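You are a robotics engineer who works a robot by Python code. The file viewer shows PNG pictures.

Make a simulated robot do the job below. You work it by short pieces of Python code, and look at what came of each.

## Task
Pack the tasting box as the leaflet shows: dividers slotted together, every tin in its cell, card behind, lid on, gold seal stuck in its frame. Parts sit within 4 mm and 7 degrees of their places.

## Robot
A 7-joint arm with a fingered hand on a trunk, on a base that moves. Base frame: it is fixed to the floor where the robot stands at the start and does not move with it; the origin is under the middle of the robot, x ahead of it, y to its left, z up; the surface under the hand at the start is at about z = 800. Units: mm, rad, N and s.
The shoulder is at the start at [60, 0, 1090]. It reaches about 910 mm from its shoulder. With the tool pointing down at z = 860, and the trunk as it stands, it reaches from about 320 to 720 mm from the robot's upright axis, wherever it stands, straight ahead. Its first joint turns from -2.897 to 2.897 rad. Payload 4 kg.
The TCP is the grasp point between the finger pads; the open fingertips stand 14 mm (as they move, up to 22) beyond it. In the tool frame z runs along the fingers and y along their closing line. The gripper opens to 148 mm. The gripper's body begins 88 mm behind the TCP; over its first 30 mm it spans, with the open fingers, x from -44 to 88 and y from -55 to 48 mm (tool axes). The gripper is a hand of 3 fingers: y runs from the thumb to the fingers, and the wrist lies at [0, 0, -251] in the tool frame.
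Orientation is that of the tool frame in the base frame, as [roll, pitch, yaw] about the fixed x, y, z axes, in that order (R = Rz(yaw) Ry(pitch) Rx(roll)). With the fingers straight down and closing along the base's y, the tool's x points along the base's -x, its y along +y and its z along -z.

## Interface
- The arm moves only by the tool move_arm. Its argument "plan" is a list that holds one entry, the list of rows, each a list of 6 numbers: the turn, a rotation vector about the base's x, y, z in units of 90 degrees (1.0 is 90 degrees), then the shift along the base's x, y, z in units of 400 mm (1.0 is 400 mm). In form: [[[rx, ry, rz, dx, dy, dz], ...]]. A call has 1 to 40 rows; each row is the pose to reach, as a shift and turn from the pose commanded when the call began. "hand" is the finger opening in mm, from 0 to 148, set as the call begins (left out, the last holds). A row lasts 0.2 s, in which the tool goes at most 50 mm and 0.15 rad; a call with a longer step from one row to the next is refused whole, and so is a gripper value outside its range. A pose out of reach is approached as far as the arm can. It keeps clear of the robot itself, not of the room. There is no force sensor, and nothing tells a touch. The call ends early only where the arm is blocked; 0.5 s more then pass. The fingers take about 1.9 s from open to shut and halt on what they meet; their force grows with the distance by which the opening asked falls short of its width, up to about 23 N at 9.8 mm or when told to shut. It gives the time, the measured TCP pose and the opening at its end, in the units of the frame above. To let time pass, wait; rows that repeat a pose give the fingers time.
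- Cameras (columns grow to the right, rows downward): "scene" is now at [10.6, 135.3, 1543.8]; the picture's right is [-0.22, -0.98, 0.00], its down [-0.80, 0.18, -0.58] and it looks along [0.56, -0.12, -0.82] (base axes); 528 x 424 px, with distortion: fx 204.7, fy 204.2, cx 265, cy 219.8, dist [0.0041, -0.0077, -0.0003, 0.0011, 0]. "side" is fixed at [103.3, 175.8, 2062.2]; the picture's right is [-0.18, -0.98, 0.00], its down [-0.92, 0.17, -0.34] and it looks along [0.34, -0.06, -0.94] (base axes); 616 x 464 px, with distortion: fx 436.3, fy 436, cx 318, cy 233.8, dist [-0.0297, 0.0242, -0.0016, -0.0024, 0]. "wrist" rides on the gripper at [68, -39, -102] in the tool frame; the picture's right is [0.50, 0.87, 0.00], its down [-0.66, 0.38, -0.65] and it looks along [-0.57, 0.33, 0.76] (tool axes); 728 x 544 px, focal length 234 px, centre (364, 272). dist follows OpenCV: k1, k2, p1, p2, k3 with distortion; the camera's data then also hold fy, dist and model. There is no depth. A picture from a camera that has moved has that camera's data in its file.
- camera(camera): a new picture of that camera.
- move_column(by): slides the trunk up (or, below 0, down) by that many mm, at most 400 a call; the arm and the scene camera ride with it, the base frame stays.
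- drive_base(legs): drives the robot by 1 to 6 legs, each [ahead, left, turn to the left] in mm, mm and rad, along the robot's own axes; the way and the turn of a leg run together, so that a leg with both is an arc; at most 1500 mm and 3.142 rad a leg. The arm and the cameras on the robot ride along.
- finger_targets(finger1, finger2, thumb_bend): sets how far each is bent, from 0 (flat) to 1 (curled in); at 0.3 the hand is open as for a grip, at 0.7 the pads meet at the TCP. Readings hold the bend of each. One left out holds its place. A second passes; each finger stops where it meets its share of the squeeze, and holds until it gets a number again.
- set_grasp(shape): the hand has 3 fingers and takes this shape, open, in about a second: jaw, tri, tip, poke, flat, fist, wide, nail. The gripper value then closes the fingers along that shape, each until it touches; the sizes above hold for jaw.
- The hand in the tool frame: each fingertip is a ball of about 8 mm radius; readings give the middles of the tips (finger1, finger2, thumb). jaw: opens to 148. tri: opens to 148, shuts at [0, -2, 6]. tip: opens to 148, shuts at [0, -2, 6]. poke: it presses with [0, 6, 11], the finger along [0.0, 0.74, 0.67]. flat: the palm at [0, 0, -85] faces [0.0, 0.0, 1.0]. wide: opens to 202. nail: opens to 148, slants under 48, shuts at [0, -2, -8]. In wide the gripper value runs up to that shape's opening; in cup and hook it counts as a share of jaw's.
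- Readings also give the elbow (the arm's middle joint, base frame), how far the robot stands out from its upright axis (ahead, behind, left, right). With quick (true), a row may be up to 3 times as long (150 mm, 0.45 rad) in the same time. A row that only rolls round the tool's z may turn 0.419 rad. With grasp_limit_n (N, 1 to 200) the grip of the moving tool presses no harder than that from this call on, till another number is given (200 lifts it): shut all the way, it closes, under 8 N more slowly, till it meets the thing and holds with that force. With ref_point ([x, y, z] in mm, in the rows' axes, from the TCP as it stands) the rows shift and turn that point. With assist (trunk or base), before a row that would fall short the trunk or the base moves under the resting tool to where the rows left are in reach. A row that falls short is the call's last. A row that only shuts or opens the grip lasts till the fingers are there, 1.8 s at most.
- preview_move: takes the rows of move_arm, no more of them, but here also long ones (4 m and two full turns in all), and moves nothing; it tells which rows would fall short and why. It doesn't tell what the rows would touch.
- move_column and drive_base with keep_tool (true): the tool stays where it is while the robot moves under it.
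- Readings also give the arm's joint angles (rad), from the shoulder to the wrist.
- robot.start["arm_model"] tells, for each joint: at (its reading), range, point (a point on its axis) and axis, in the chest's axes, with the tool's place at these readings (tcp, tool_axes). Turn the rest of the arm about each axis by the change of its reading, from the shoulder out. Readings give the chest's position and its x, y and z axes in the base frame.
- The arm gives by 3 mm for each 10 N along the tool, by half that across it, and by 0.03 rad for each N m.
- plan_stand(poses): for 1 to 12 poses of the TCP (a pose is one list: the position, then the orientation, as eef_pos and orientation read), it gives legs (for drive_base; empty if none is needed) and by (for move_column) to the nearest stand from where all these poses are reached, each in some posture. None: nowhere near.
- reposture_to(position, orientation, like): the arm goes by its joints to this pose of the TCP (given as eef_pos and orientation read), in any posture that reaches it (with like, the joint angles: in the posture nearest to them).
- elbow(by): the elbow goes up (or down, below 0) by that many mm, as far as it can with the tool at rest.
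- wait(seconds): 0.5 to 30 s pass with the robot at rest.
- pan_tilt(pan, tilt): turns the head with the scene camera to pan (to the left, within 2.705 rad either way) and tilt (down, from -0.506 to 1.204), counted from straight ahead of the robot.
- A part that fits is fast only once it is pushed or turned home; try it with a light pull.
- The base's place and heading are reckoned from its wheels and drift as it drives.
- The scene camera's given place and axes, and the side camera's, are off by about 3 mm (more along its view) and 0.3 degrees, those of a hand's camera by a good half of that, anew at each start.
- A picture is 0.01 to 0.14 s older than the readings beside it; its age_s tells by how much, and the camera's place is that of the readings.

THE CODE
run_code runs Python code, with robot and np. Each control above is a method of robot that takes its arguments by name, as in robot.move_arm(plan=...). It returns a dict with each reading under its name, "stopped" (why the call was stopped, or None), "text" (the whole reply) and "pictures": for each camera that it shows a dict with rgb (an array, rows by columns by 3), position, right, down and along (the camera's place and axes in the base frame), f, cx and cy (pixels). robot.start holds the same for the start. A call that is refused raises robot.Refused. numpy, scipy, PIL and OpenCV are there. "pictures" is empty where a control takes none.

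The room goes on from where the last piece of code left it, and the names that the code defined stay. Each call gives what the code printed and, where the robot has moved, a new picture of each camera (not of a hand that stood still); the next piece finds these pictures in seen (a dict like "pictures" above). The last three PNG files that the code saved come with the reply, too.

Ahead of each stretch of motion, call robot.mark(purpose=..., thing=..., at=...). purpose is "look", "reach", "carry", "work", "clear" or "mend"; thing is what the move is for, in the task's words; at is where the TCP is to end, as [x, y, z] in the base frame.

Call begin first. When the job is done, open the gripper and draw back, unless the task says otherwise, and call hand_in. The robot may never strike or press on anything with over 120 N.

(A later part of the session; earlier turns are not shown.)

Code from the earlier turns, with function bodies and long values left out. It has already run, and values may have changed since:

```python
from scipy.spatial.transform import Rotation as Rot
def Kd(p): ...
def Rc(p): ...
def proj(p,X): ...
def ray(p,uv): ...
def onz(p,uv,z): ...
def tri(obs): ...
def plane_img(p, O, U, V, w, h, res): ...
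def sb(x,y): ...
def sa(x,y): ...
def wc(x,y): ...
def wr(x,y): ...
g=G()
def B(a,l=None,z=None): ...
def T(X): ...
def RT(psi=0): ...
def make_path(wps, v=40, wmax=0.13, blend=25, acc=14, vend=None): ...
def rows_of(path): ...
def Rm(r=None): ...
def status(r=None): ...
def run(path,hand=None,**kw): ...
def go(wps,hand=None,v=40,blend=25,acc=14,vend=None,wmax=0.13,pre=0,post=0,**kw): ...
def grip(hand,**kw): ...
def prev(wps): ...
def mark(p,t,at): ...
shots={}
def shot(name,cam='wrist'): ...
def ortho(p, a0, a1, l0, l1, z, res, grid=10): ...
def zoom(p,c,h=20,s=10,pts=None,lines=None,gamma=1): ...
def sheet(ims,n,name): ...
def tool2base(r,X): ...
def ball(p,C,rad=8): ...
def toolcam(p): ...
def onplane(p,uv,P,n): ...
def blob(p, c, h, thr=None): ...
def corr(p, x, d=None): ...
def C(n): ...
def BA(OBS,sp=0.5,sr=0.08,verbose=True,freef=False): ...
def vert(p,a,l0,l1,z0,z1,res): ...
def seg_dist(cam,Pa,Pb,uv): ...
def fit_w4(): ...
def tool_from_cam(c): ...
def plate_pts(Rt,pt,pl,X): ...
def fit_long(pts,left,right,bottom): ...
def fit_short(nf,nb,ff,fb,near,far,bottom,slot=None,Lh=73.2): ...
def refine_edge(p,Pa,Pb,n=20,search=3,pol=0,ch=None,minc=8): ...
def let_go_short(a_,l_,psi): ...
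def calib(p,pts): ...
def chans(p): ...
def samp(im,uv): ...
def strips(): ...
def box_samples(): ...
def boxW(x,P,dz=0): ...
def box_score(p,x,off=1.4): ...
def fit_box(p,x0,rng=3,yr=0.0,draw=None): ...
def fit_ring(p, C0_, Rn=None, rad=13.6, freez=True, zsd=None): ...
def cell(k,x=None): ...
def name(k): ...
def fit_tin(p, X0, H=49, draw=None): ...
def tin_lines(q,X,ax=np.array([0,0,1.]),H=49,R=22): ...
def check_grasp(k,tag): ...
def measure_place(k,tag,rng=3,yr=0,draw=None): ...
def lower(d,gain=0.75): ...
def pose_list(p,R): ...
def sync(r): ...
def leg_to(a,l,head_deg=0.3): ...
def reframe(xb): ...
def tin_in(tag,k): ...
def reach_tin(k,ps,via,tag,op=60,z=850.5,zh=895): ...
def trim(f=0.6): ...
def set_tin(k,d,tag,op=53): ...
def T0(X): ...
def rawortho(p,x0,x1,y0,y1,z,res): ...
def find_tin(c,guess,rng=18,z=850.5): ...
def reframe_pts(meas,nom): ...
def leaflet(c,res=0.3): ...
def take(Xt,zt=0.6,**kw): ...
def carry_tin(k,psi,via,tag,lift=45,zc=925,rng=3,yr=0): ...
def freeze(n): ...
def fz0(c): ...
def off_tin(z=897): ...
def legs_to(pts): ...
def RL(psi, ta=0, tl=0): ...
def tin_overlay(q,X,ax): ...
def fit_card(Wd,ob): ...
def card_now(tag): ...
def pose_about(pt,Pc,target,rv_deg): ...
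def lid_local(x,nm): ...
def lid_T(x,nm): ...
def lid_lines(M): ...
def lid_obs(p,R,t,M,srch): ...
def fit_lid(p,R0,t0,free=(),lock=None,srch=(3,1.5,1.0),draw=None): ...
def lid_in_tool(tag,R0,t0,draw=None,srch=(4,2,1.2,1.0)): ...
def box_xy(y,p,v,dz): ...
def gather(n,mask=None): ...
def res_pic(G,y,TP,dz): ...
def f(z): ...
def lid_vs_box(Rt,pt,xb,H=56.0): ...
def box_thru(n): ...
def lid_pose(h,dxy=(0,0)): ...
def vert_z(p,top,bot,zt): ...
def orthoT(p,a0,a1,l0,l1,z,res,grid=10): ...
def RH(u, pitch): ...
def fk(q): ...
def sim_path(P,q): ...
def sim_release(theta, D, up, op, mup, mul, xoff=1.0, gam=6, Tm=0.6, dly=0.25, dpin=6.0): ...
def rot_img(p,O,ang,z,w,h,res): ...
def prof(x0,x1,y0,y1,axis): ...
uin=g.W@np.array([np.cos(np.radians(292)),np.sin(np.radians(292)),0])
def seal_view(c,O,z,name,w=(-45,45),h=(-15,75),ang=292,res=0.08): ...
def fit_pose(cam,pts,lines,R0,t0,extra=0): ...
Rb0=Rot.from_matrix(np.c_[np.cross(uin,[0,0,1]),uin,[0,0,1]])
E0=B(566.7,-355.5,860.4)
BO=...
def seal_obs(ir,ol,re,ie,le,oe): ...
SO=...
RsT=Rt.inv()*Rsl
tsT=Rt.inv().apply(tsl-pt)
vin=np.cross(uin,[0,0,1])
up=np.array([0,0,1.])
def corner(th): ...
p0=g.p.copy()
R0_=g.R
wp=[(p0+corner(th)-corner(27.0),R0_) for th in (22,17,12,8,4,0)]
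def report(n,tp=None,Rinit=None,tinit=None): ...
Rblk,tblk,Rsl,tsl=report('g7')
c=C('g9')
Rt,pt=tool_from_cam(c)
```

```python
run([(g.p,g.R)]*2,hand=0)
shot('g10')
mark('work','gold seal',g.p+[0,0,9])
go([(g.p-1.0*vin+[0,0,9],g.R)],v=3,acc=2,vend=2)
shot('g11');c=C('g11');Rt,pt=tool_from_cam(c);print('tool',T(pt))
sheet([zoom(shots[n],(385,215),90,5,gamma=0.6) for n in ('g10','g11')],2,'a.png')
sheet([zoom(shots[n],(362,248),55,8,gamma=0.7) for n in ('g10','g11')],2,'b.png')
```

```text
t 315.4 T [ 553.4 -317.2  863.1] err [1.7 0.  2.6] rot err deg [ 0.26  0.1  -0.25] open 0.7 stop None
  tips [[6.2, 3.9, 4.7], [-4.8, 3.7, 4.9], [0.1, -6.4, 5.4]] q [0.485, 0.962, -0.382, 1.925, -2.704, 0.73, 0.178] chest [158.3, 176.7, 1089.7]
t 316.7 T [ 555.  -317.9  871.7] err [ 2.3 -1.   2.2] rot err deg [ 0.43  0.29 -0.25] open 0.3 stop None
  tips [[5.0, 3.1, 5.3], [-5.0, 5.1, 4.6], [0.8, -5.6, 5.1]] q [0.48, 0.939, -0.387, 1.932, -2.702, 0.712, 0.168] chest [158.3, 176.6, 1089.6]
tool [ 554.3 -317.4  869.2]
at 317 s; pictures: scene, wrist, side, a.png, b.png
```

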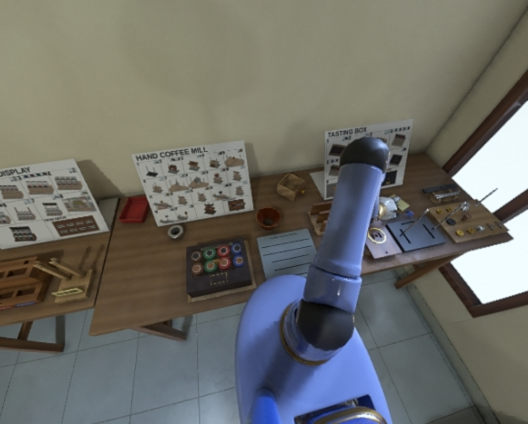

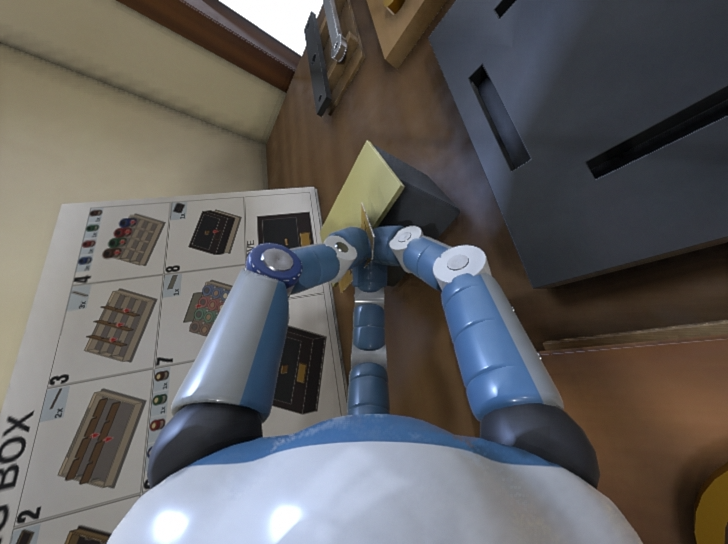

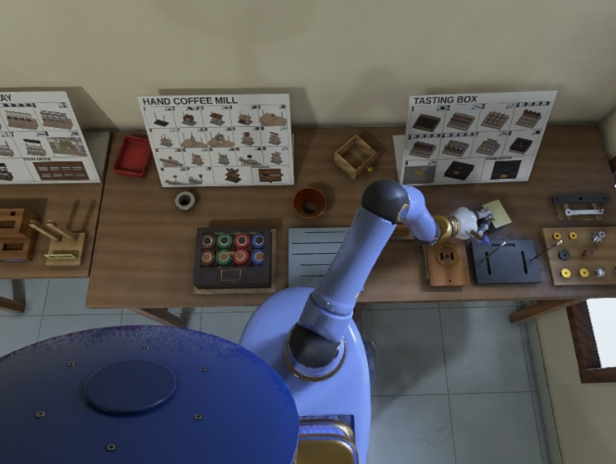

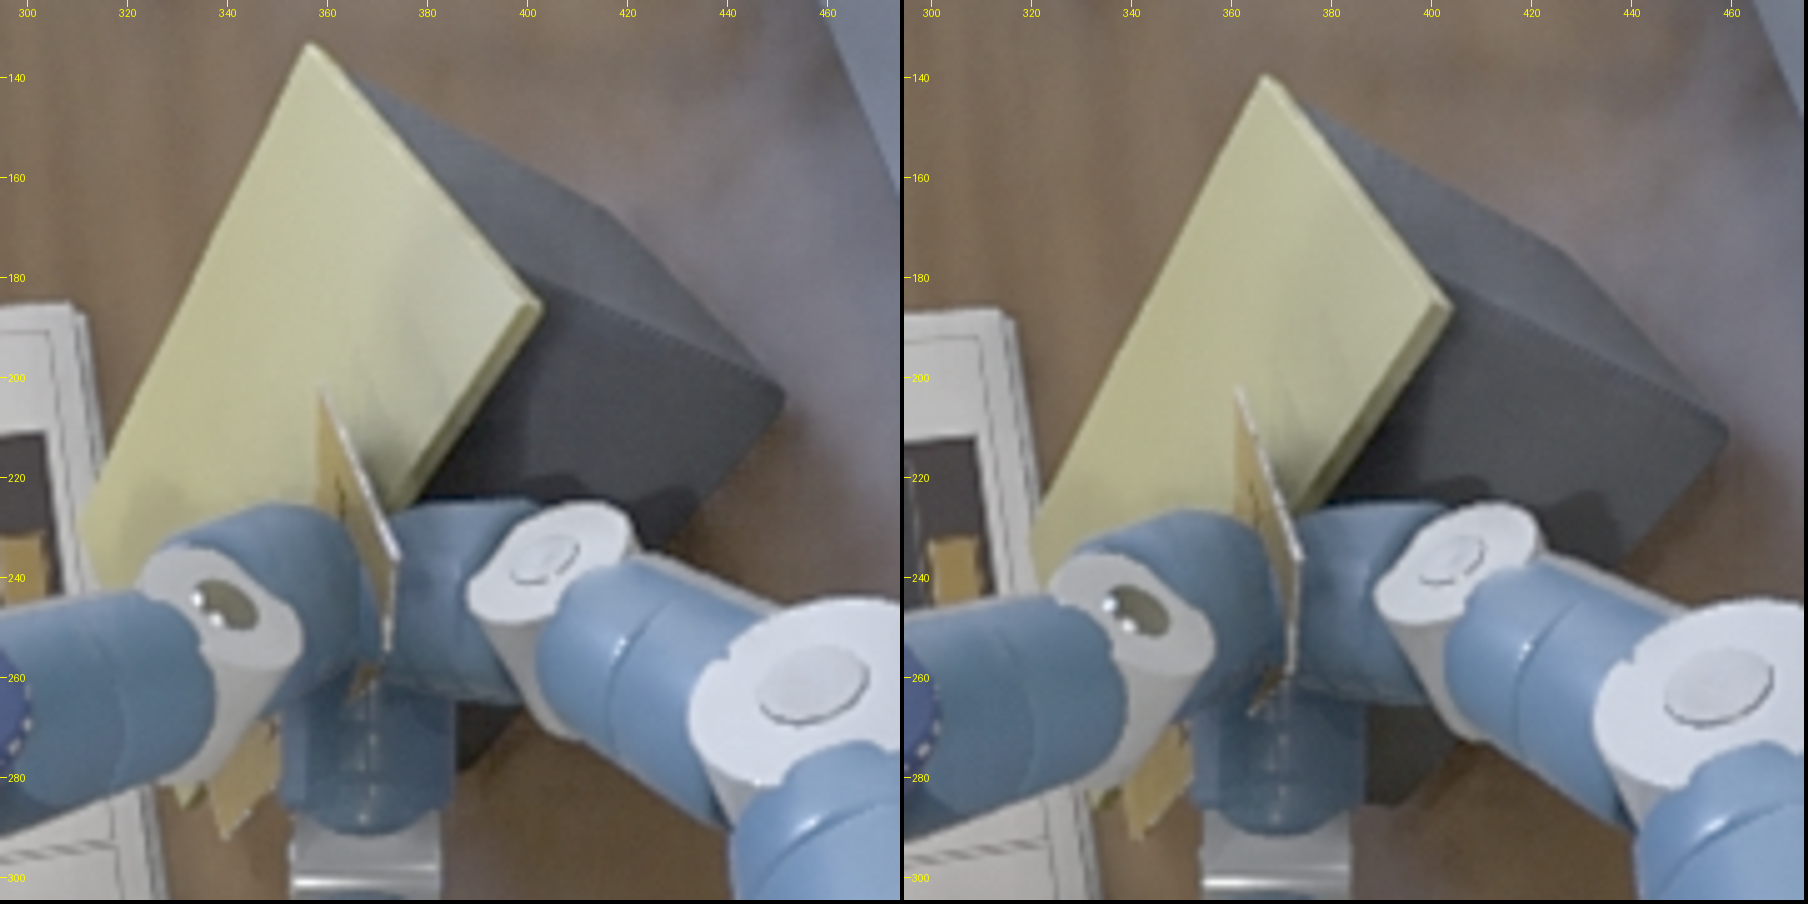

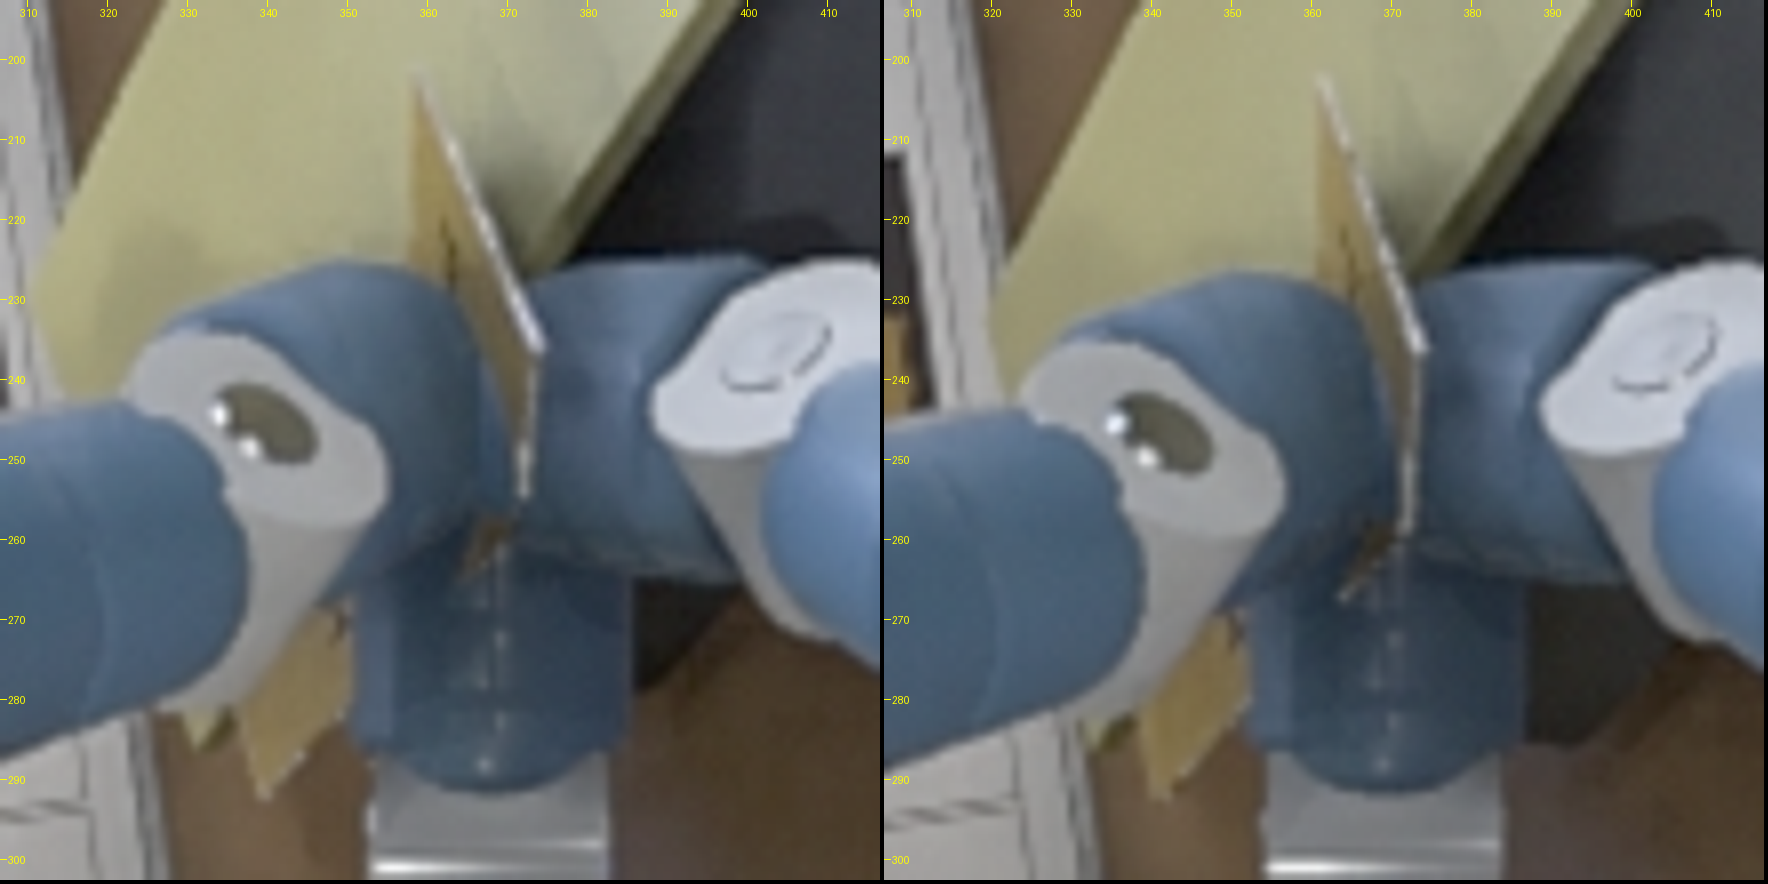

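```python
BO['g11']=[((40,0,0),(400.5,183.7)),((40,0,-3),(404.3,185.8)),((40,60,0),(366.5,139)),((-40,0,0),(333,285.5)),((-40,60,0),(319.5,232)),((40,9,-60),(459.8,211.5)),((40,60,-60),(426.5,174.5)),((-40,9,-60),(392,286))]
BO['g10']=[((40,0,0),(399.7,184.2)),((40,0,-3),(403.2,186)),((40,60,0),(356,133)),((-40,0,0),(331.3,286)),((-40,60,0),(310,230)),((40,9,-60),(452,204)),((40,60,-60),(416,166.5)),((-40,9,-60),(387,279))]
def blk(n):
    c=C(n);Rt,pt=tool_from_cam(c);tw=Rt.apply(shots[n]['read']['fingertips'])+pt
    R,t,r,sd=fit_pose(c,BO[n],[],Rb0,E0-22*uin-[0,0,1])
    print(n,'block',np.round(Rb0.inv().apply(t-E0),1),np.round((Rb0.inv()*R).as_rotvec(degrees=True),1),np.abs(r).max(),'far foot',np.round(Rb0.inv().apply(R.apply([0,60,-60])+t-E0),1))
    print('   tips in liner frame',np.round(R.inv().apply(tw-t),1).tolist(),'tcp',np.round(R.inv().apply(pt-t),1));return R,t
blk('g10');blk('g11');print(g.last['bend'])
```

```text
g10 block [ -2.7 -26.1  -0.9] [ 0.3  0.5 -0.6] 1.0 far foot [ -2.5  34.2 -60.6]
   tips in liner frame [[7.8, -12.3, -2.2], [-3.2, -11.9, -2.3], [1.7, -7.1, 6.7]] tcp [  1.5 -14.8   3.2]
g11 block [ -4.1 -24.5   4.4] [-7.4  0.6 -0.2] 1.0 far foot [ -4.5  27.3 -62.7]
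   tips in liner frame [[6.4, -11.9, -2.2], [-3.6, -13.0, -4.0], [2.2, -9.3, 6.1]] tcp [  1.3 -15.8   2.3]
[0.71, 0.71, 0.71]
at 317 s; pictures: none, as the robot has not moved
```

```python
p1=g.p+[0,0,-9.8]+1.0*vin
mark('mend','gold seal',p1+28*uin)
go([(p1,g.R),(p1+28*uin+[0,0,-0.5]+2*vin,g.R)],v=6,acc=3,vend=2,blend=2)
shot('g12')
r=robot.finger_targets(finger2=0.5);g.last=r;status(r);print(r['bend'])
shot('g13');c=C('g13');Rt,pt=tool_from_cam(c);print('tool',T(pt))
sheet([zoom(shots[n],(385,215),90,5,gamma=0.6) for n in ('g12','g13')],2,'a.png')
sheet([zoom(shots[n],(362,248),55,8,gamma=0.7) for n in ('g12','g13')],2,'b.png')
```

```text
t 318.7 T [ 562.3 -340.9  862.2] err [1.9 3.  3. ] rot err deg [-0.11 -0.04  0.09] open 0.6 stop None
  tips [[4.9, 3.7, 4.3], [-4.9, 3.7, 4.4], [0.8, -5.6, 5.1]] q [0.525, 0.995, -0.38, 1.836, -2.726, 0.691, 0.171] chest [157.9, 177.3, 1089.6]
t 320.0 T [ 561.7 -344.2  862.8] err [ 1.3 -0.2  3.6] rot err deg [-0.37 -0.02  0.09] open 0.3 stop None
  tips [[0.0, 7.2, 3.4], [-30.1, 17.2, 5.6], [-0.1, -3.3, 2.7]] q [0.529, 0.995, -0.38, 1.829, -2.73, 0.689, 0.173] chest [157.9, 177.2, 1089.7]
[0.72, 0.56, 0.73]
tool [ 560.7 -342.8  862.9]
at 320 s; pictures: scene, wrist, side, a.png, b.png
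```

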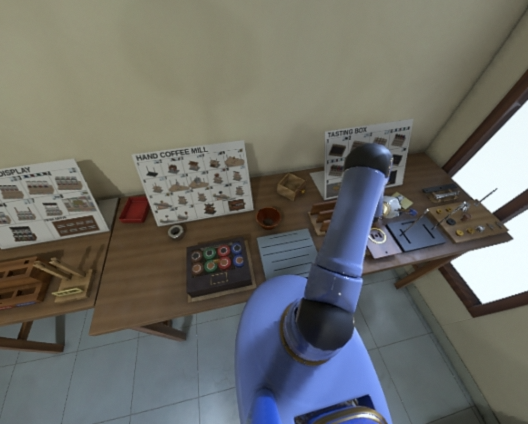

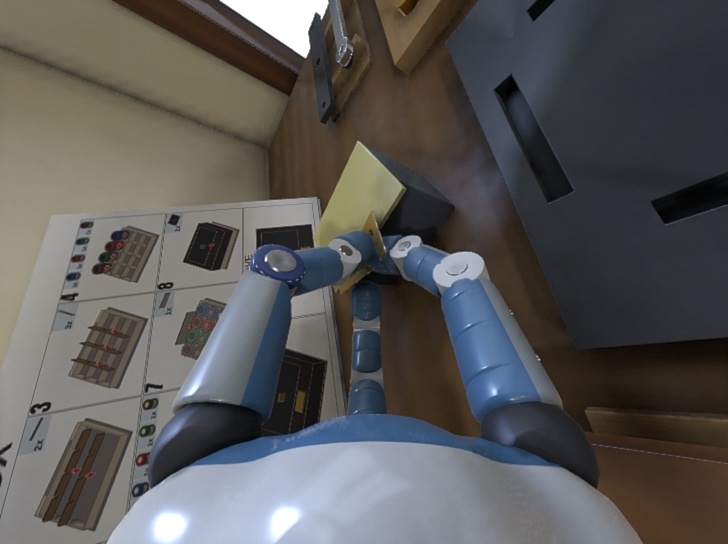

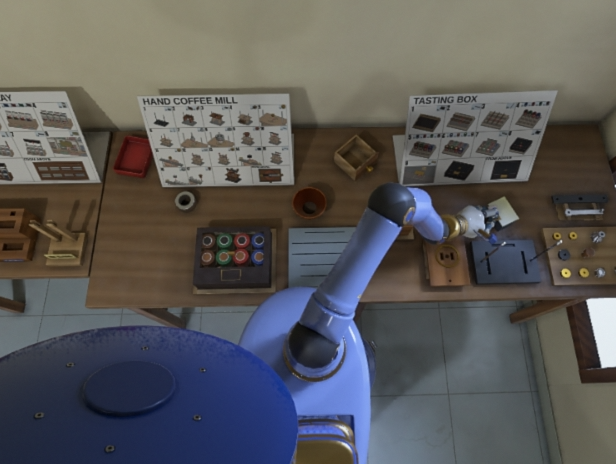

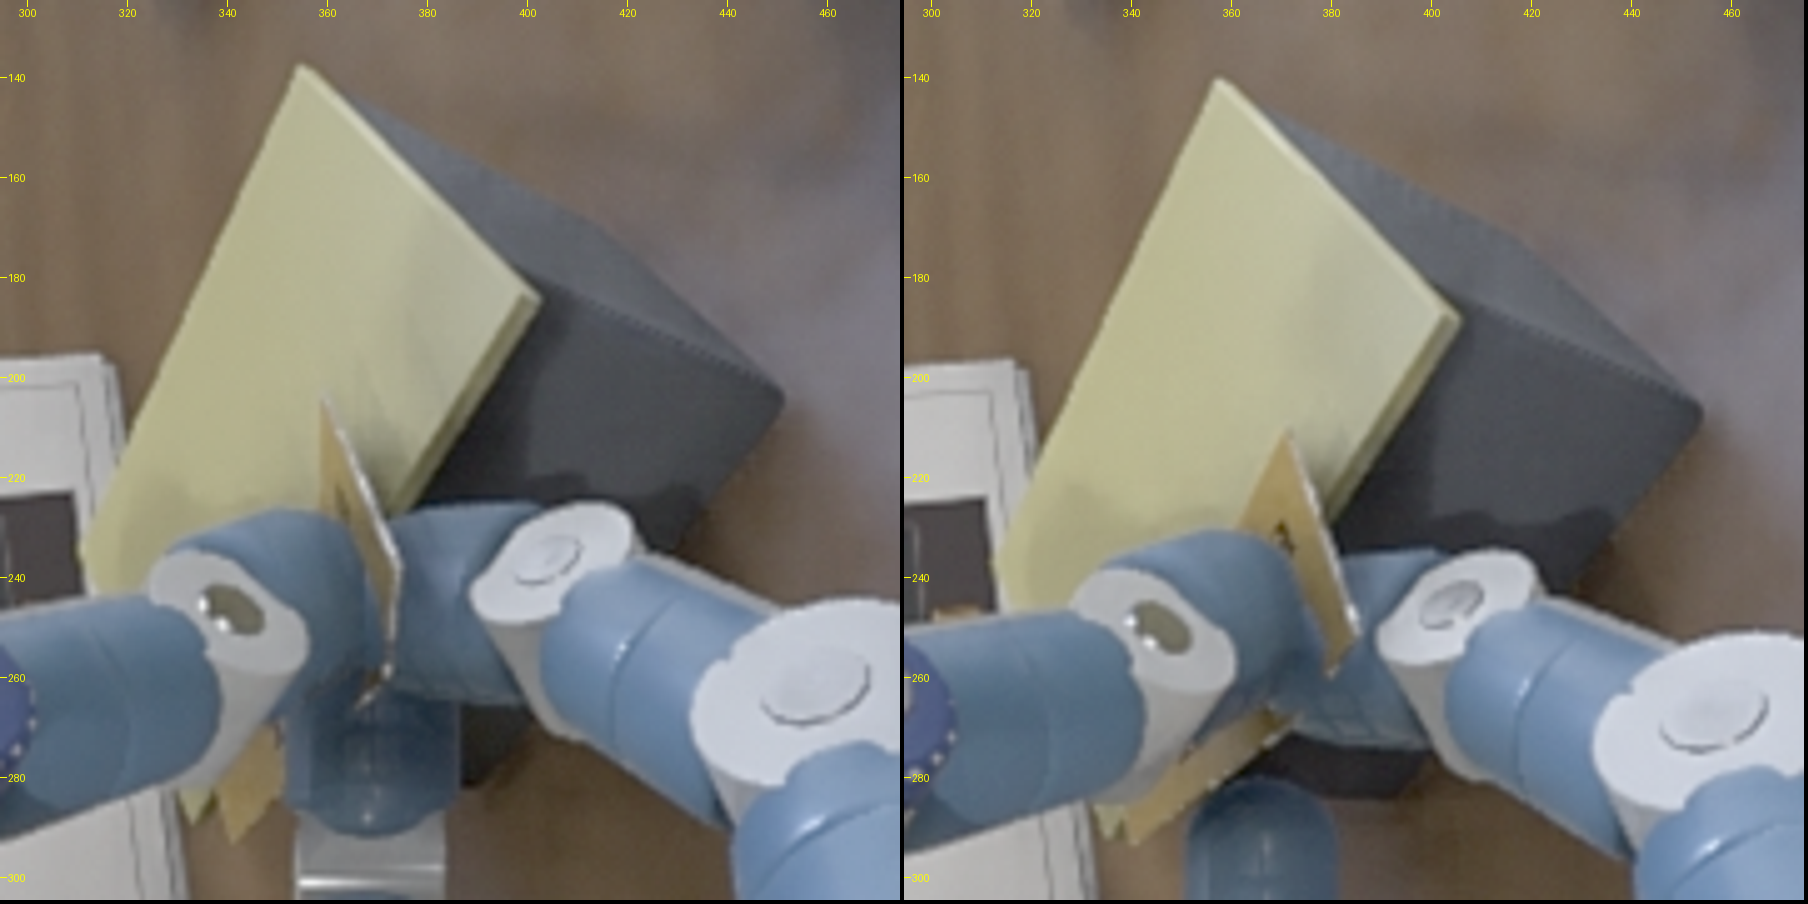

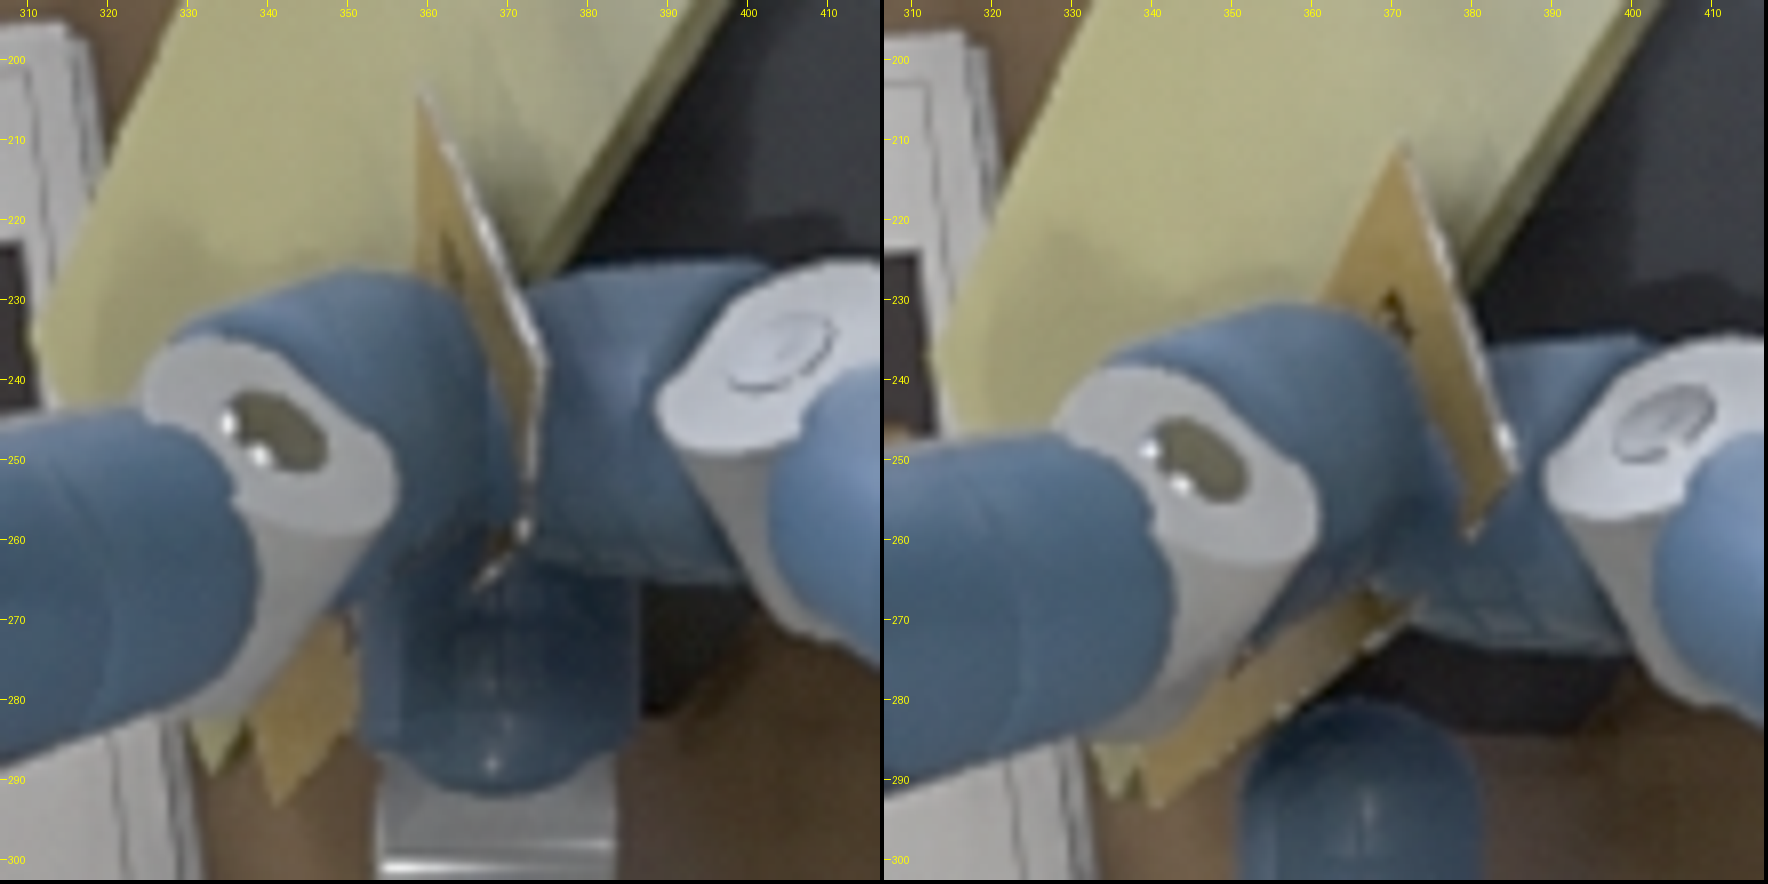

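```python
BO['g13']=[((40,0,0),(402.3,186.7)),((40,0,-3),(406.2,188.7)),((40,60,0),(357.3,140)),((-40,0,0),(335.3,293.7)),((-40,60,0),(312,238)),((40,9,-60),(455,207.5)),((40,60,-60),(418,172.5)),((-40,9,-60),(392,285))]
BO['g12']=[((40,0,0),(399.3,182.3)),((40,0,-3),(403,184.3)),((40,60,0),(354.5,137)),((-40,0,0),(333,290)),((-40,60,0),(309.5,235)),((40,9,-60),(451.8,204)),((40,60,-60),(413,169)),((-40,9,-60),(389,282.5))]
out=[]
for n in ('g4','g7','g10','g11','g12','g13'):
    R,t=blk(n);c=C(n)
    # rest outline of the seal on the liner (bias of the block fit taken out)
    W_=lambda X:R.apply(np.array(X,float)+[0.7,-0.9,0.4])+t
    P_=proj(c,W_([[-25,-12,1],[25,-12,1],[25,14,1],[-25,14,1],[-25,-12,1]]))
    out.append(zoom(shots[n],(362,248),55,5,gamma=0.7,lines=[P_]))
sheet(out,3,'a.png')
for X in ([-25,-12,1],[0,-12,1],[25,-12,1],[25,14,1]):
    p0_=proj(c,W_(X))[0];print(X,np.round(p0_,1),[np.round(proj(c,W_(np.array(X)+e))[0]-p0_,2).tolist() for e in np.eye(3)])
```

```text
g4 block [-0.7 12.1 -1.7] [ 0.   0.6 -0.3] 2.0 far foot [ -1.   72.1 -61.7]
   tips in liner frame [[7.7, -7.8, -3.0], [-4.2, -9.1, -4.0], [1.6, -3.8, 7.4]] tcp [  1.4 -12.3   1.9]
g7 block [ -2.1 -25.9  -1.2] [ 0.1  0.5 -0.8] 1.2 far foot [ -1.8  34.2 -61.1]
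   tips in liner frame [[7.0, -9.1, -2.9], [-3.4, -9.3, -2.9], [1.7, -6.6, 6.3]] tcp [  1.6 -12.4   3.3]
g10 block [ -2.7 -26.1  -0.9] [ 0.3  0.5 -0.6] 1.0 far foot [ -2.5  34.2 -60.6]
   tips in liner frame [[7.8, -12.3, -2.2], [-3.2, -11.9, -2.3], [1.7, -7.1, 6.7]] tcp [  1.5 -14.8   3.2]
g11 block [ -4.1 -24.5   4.4] [-7.4  0.6 -0.2] 1.0 far foot [ -4.5  27.3 -62.7]
   tips in liner frame [[6.4, -11.9, -2.2], [-3.6, -13.0, -4.0], [2.2, -9.3, 6.1]] tcp [  1.3 -15.8   2.3]
g12 block [-0.1 -2.4 -0.4] [0.7 0.5 2.8] 0.9 far foot [ -3.6  58.2 -59.7]
   tips in liner frame [[5.2, -11.2, -2.3], [-4.5, -10.4, -2.4], [1.4, -6.2, 5.7]] tcp [  0.1 -13.1   2.9]
g13 block [-0.6 -3.7 -1. ] [-0.1  0.3  2.7] 1.4 far foot [ -3.7  56.1 -61.1]
   tips in liner frame [[0.9, -10.3, -4.4], [-29.2, -10.6, -14.6], [1.0, -6.6, 5.4]] tcp [  0.9 -10.4   3.5]
[-25, -12, 1] [350.7 291.9] [[0.75, -1.09], [-0.59, -1.25], [-1.36, -0.04]]
[0, -12, 1] [371.3 262. ] [[0.91, -1.32], [-0.74, -1.24], [-1.4, -0.19]]
[25, -12, 1] [396.6 225.2] [[1.13, -1.65], [-0.96, -1.2], [-1.43, -0.41]]
[25, 14, 1] [374.5 197.5] [[0.91, -1.57], [-0.75, -0.94], [-1.37, -0.49]]
at 320 s; pictures: a.png
```

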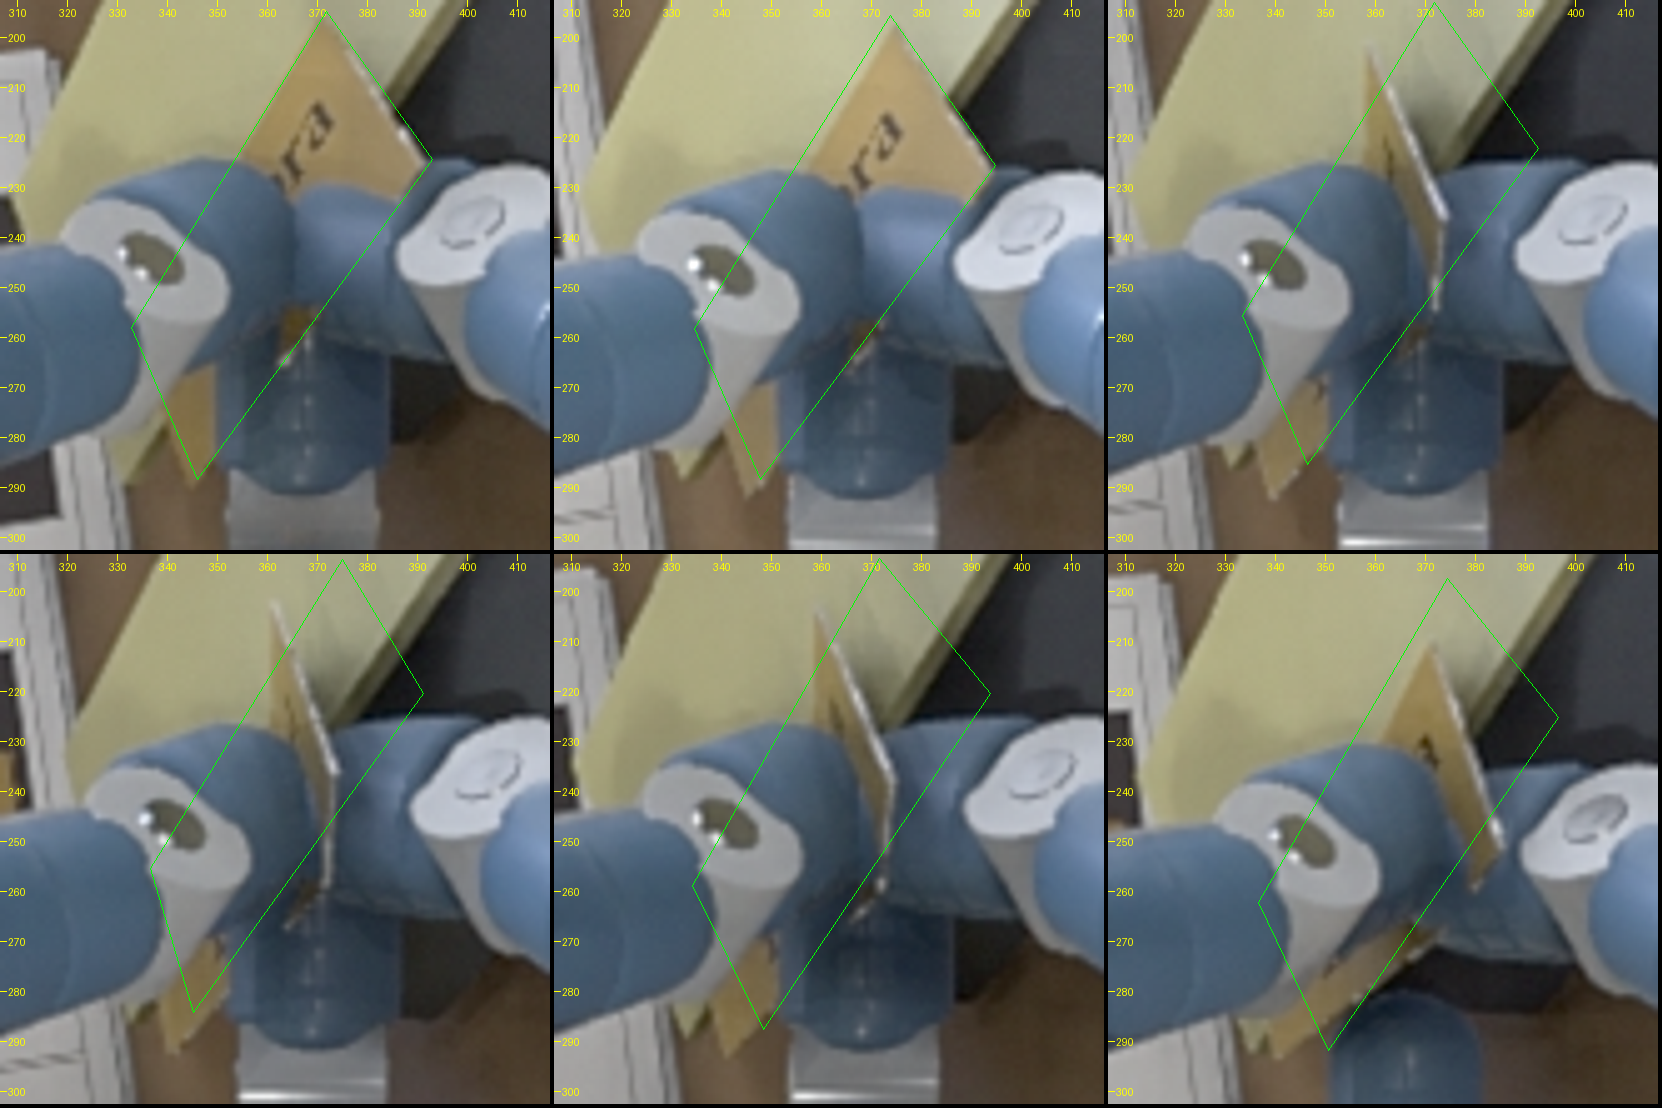

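```python
c=C('g13');Rt,pt=tool_from_cam(c);Rk,tk=blk('g13');tk=tk+Rk.apply([0.7,-0.9,0.4])
pinT=np.array([0,2.0,3.0]);pin0=Rt.apply(pinT)+pt;print('pinch in liner frame',np.round(Rk.inv().apply(pin0-tk),1))
pb,Rb_=g.p.copy(),g.R
def peel_pose(inw,h,deg,dz=0):
    dR=Rot.from_rotvec(-vin*np.radians(deg));rel=Rk.inv().apply(pin0-tk);pn=tk+Rk.apply([rel[0],inw,h])
    return (pb+(pn+dR.apply(pt-pin0)-pt)+[0,0,dz],dR*Rb_)
wp=[peel_pose(-6,6,14,1),peel_pose(-3.5,10.5,27,1.5),peel_pose(-1,14,38,2)]
print([np.round(np.degrees(np.arcsin(-w[1].apply([0,0,1])[2])),1) for w in wp])
P=make_path(wp,v=8,wmax=0.07,blend=2,acc=3,vend=3);print(len(P),np.round(sim_path(P,g.last['joint angles'])[::2],2))
r=robot.preview_move(plan=[rows_of(P)]);assert 'every row is in reach' in r['text'],r['text']
mark('work','gold seal',wp[-1][0])
run(P)
shot('g14');c=C('g14');Rt,pt=tool_from_cam(c);print('tool',T(pt))
Wb=lambda X:Rk.apply(np.array(X,float))+tk
zoom(shots['g14'],(385,225),100,5,gamma=0.6,lines=[proj(c,Wb([[-40,0,0],[40,0,0],[40,60,0],[-40,60,0],[-40,0,0]]))]).save('a.png')
zoom(shots['g14'],(368,245),55,9,gamma=0.7).save('b.png')
```

```text
g13 block [-0.6 -3.7 -1. ] [-0.1  0.3  2.7] 1.4 far foot [ -3.7  56.1 -61.1]
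   tips in liner frame [[0.9, -10.3, -4.4], [-29.2, -10.6, -14.6], [1.0, -6.6, 5.4]] tcp [  0.9 -10.4   3.5]
pinch in liner frame [ 0.3 -7.6  0. ]
[np.float64(39.0), np.float64(52.0), np.float64(63.0)]
12 [[ 0.54  0.99 -0.38  1.82 -2.74  0.66  0.17]
 [ 0.55  0.94 -0.38  1.8  -2.76  0.49  0.15]
 [ 0.58  0.9  -0.38  1.73 -2.78  0.26  0.12]
 [ 0.6   0.88 -0.39  1.63 -2.79  0.02  0.1 ]
 [ 0.63  0.9  -0.4   1.51 -2.8  -0.23  0.09]
 [ 0.66  0.92 -0.4   1.38 -2.81 -0.43  0.09]]
t 322.8 T [ 564.8 -352.3  878.2] err [ 0.8 -0.1  2.5] rot err deg [0.16 0.33 0.05] open 9.8 stop None
  tips [[-19.5, -4.9, -11.1], [-39.1, 21.5, 6.4], [-0.4, 9.3, -4.3]] q [0.534, 0.991, -0.641, 1.346, -2.459, -0.545, -0.129] chest [158.8, 177.4, 1088.0]
tool [ 564.5 -351.5  877.1]
at 323 s; pictures: scene, wrist, side, a.png, b.png
```

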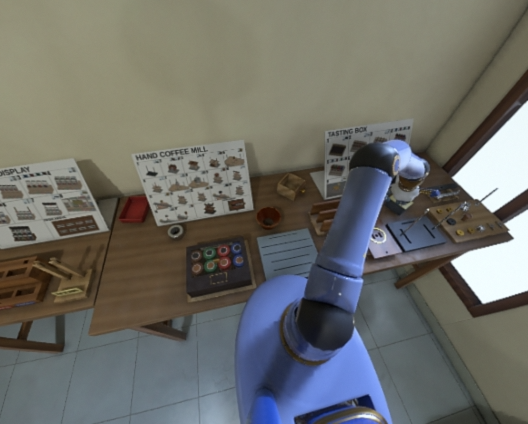

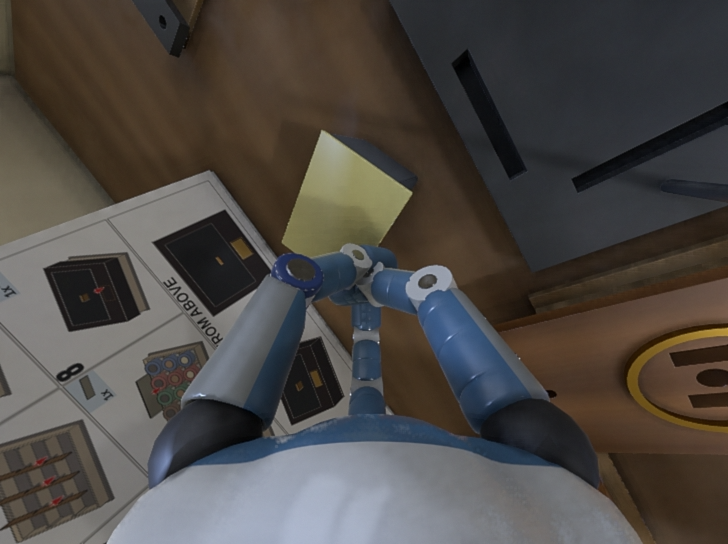

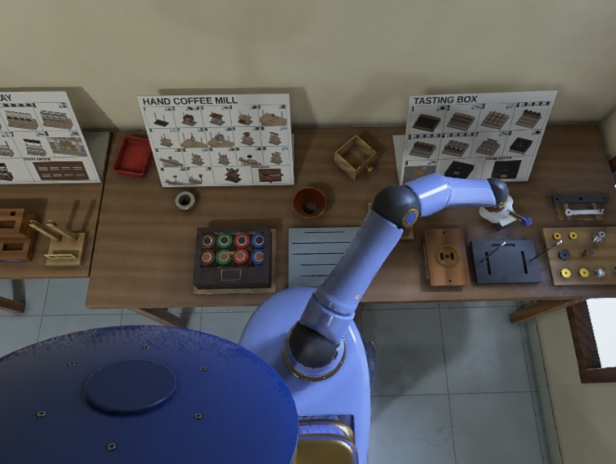

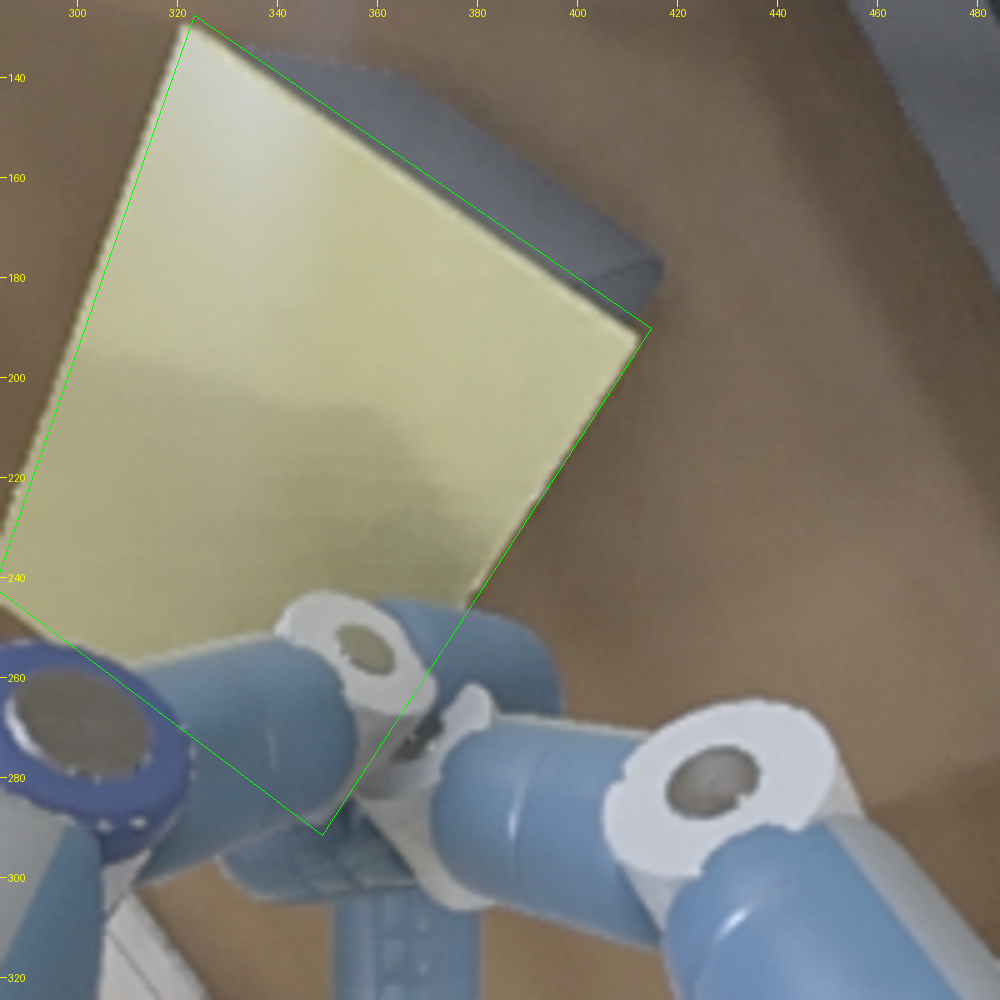

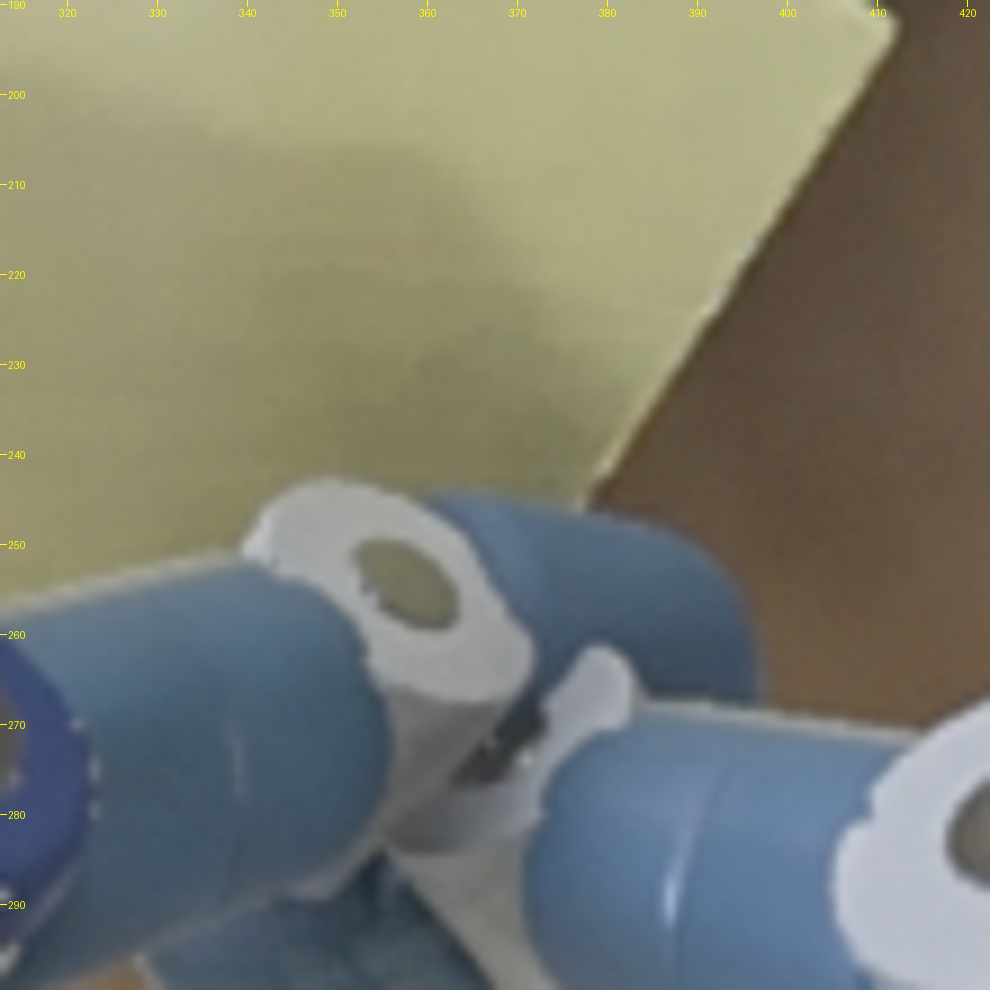

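```python
import inspect
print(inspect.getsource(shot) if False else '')
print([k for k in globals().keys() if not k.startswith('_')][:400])
print(list(shots.keys())[-10:])
from PIL import Image
r=robot.camera(camera='wrist'); pw=r['pictures']['wrist']
r=robot.camera(camera='scene'); ps=r['pictures']['scene']
r=robot.camera(camera='side'); pd=r['pictures']['side']
print(r['text'][:1500])
Image.fromarray(pw['rgb']).resize((1456,1088),Image.BICUBIC).save('w.png')
Image.fromarray(ps['rgb']).resize((1056,848),Image.BICUBIC).save('s.png')
Image.fromarray(pd['rgb']).resize((1232,928),Image.BICUBIC).save('d.png')
```

```text
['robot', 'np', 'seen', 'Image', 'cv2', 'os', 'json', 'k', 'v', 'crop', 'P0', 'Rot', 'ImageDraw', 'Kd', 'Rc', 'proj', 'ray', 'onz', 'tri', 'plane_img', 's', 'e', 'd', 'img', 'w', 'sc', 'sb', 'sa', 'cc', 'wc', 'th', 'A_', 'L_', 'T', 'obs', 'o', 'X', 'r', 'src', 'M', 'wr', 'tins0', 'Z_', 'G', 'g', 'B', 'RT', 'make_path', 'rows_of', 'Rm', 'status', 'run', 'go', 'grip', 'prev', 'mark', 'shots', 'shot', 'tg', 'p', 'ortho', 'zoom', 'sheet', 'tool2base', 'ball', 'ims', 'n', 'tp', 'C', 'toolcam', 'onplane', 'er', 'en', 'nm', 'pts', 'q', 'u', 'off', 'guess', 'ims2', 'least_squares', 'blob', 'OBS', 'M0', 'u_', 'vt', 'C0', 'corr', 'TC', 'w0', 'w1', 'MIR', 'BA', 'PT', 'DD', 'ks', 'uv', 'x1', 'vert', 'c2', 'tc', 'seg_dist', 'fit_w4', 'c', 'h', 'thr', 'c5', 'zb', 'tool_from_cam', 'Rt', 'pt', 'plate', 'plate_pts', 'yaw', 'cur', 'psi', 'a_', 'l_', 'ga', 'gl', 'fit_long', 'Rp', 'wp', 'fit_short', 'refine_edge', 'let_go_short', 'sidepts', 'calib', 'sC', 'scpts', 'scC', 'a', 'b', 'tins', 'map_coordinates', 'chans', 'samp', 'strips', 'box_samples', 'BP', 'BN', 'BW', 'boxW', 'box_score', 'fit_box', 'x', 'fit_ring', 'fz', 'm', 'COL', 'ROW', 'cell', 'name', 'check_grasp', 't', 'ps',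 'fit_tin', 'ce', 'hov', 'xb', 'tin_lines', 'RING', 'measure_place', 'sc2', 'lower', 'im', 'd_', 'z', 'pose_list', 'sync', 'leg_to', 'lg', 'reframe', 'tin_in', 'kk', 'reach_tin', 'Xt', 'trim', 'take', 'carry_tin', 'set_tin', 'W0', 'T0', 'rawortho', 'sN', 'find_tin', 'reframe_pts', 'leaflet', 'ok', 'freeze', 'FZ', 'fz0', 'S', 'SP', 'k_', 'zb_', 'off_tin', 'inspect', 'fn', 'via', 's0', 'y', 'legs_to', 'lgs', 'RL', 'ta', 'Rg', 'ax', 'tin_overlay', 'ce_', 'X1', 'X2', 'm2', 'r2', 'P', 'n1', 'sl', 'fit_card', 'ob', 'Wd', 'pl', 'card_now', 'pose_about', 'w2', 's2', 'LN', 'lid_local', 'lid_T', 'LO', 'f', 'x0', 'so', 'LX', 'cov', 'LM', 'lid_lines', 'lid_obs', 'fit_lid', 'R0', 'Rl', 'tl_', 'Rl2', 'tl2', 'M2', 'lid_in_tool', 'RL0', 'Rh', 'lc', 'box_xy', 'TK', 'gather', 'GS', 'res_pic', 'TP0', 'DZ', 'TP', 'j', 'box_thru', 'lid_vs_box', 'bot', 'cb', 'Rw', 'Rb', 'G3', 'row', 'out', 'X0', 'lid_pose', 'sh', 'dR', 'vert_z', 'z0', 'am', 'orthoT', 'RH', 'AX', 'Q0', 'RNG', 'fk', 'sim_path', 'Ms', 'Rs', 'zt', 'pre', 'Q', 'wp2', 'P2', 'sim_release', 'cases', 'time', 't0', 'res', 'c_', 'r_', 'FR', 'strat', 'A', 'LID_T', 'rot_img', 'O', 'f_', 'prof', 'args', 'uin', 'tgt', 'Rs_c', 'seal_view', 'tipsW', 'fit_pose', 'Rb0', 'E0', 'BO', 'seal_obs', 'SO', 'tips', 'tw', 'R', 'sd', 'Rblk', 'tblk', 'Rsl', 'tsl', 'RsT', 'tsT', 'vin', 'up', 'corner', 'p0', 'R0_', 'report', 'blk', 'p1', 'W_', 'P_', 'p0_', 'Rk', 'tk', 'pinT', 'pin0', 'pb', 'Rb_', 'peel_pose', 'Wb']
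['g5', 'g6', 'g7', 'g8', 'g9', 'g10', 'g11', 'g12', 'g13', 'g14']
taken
at 323 s; pictures: w.png, s.png, d.png
```

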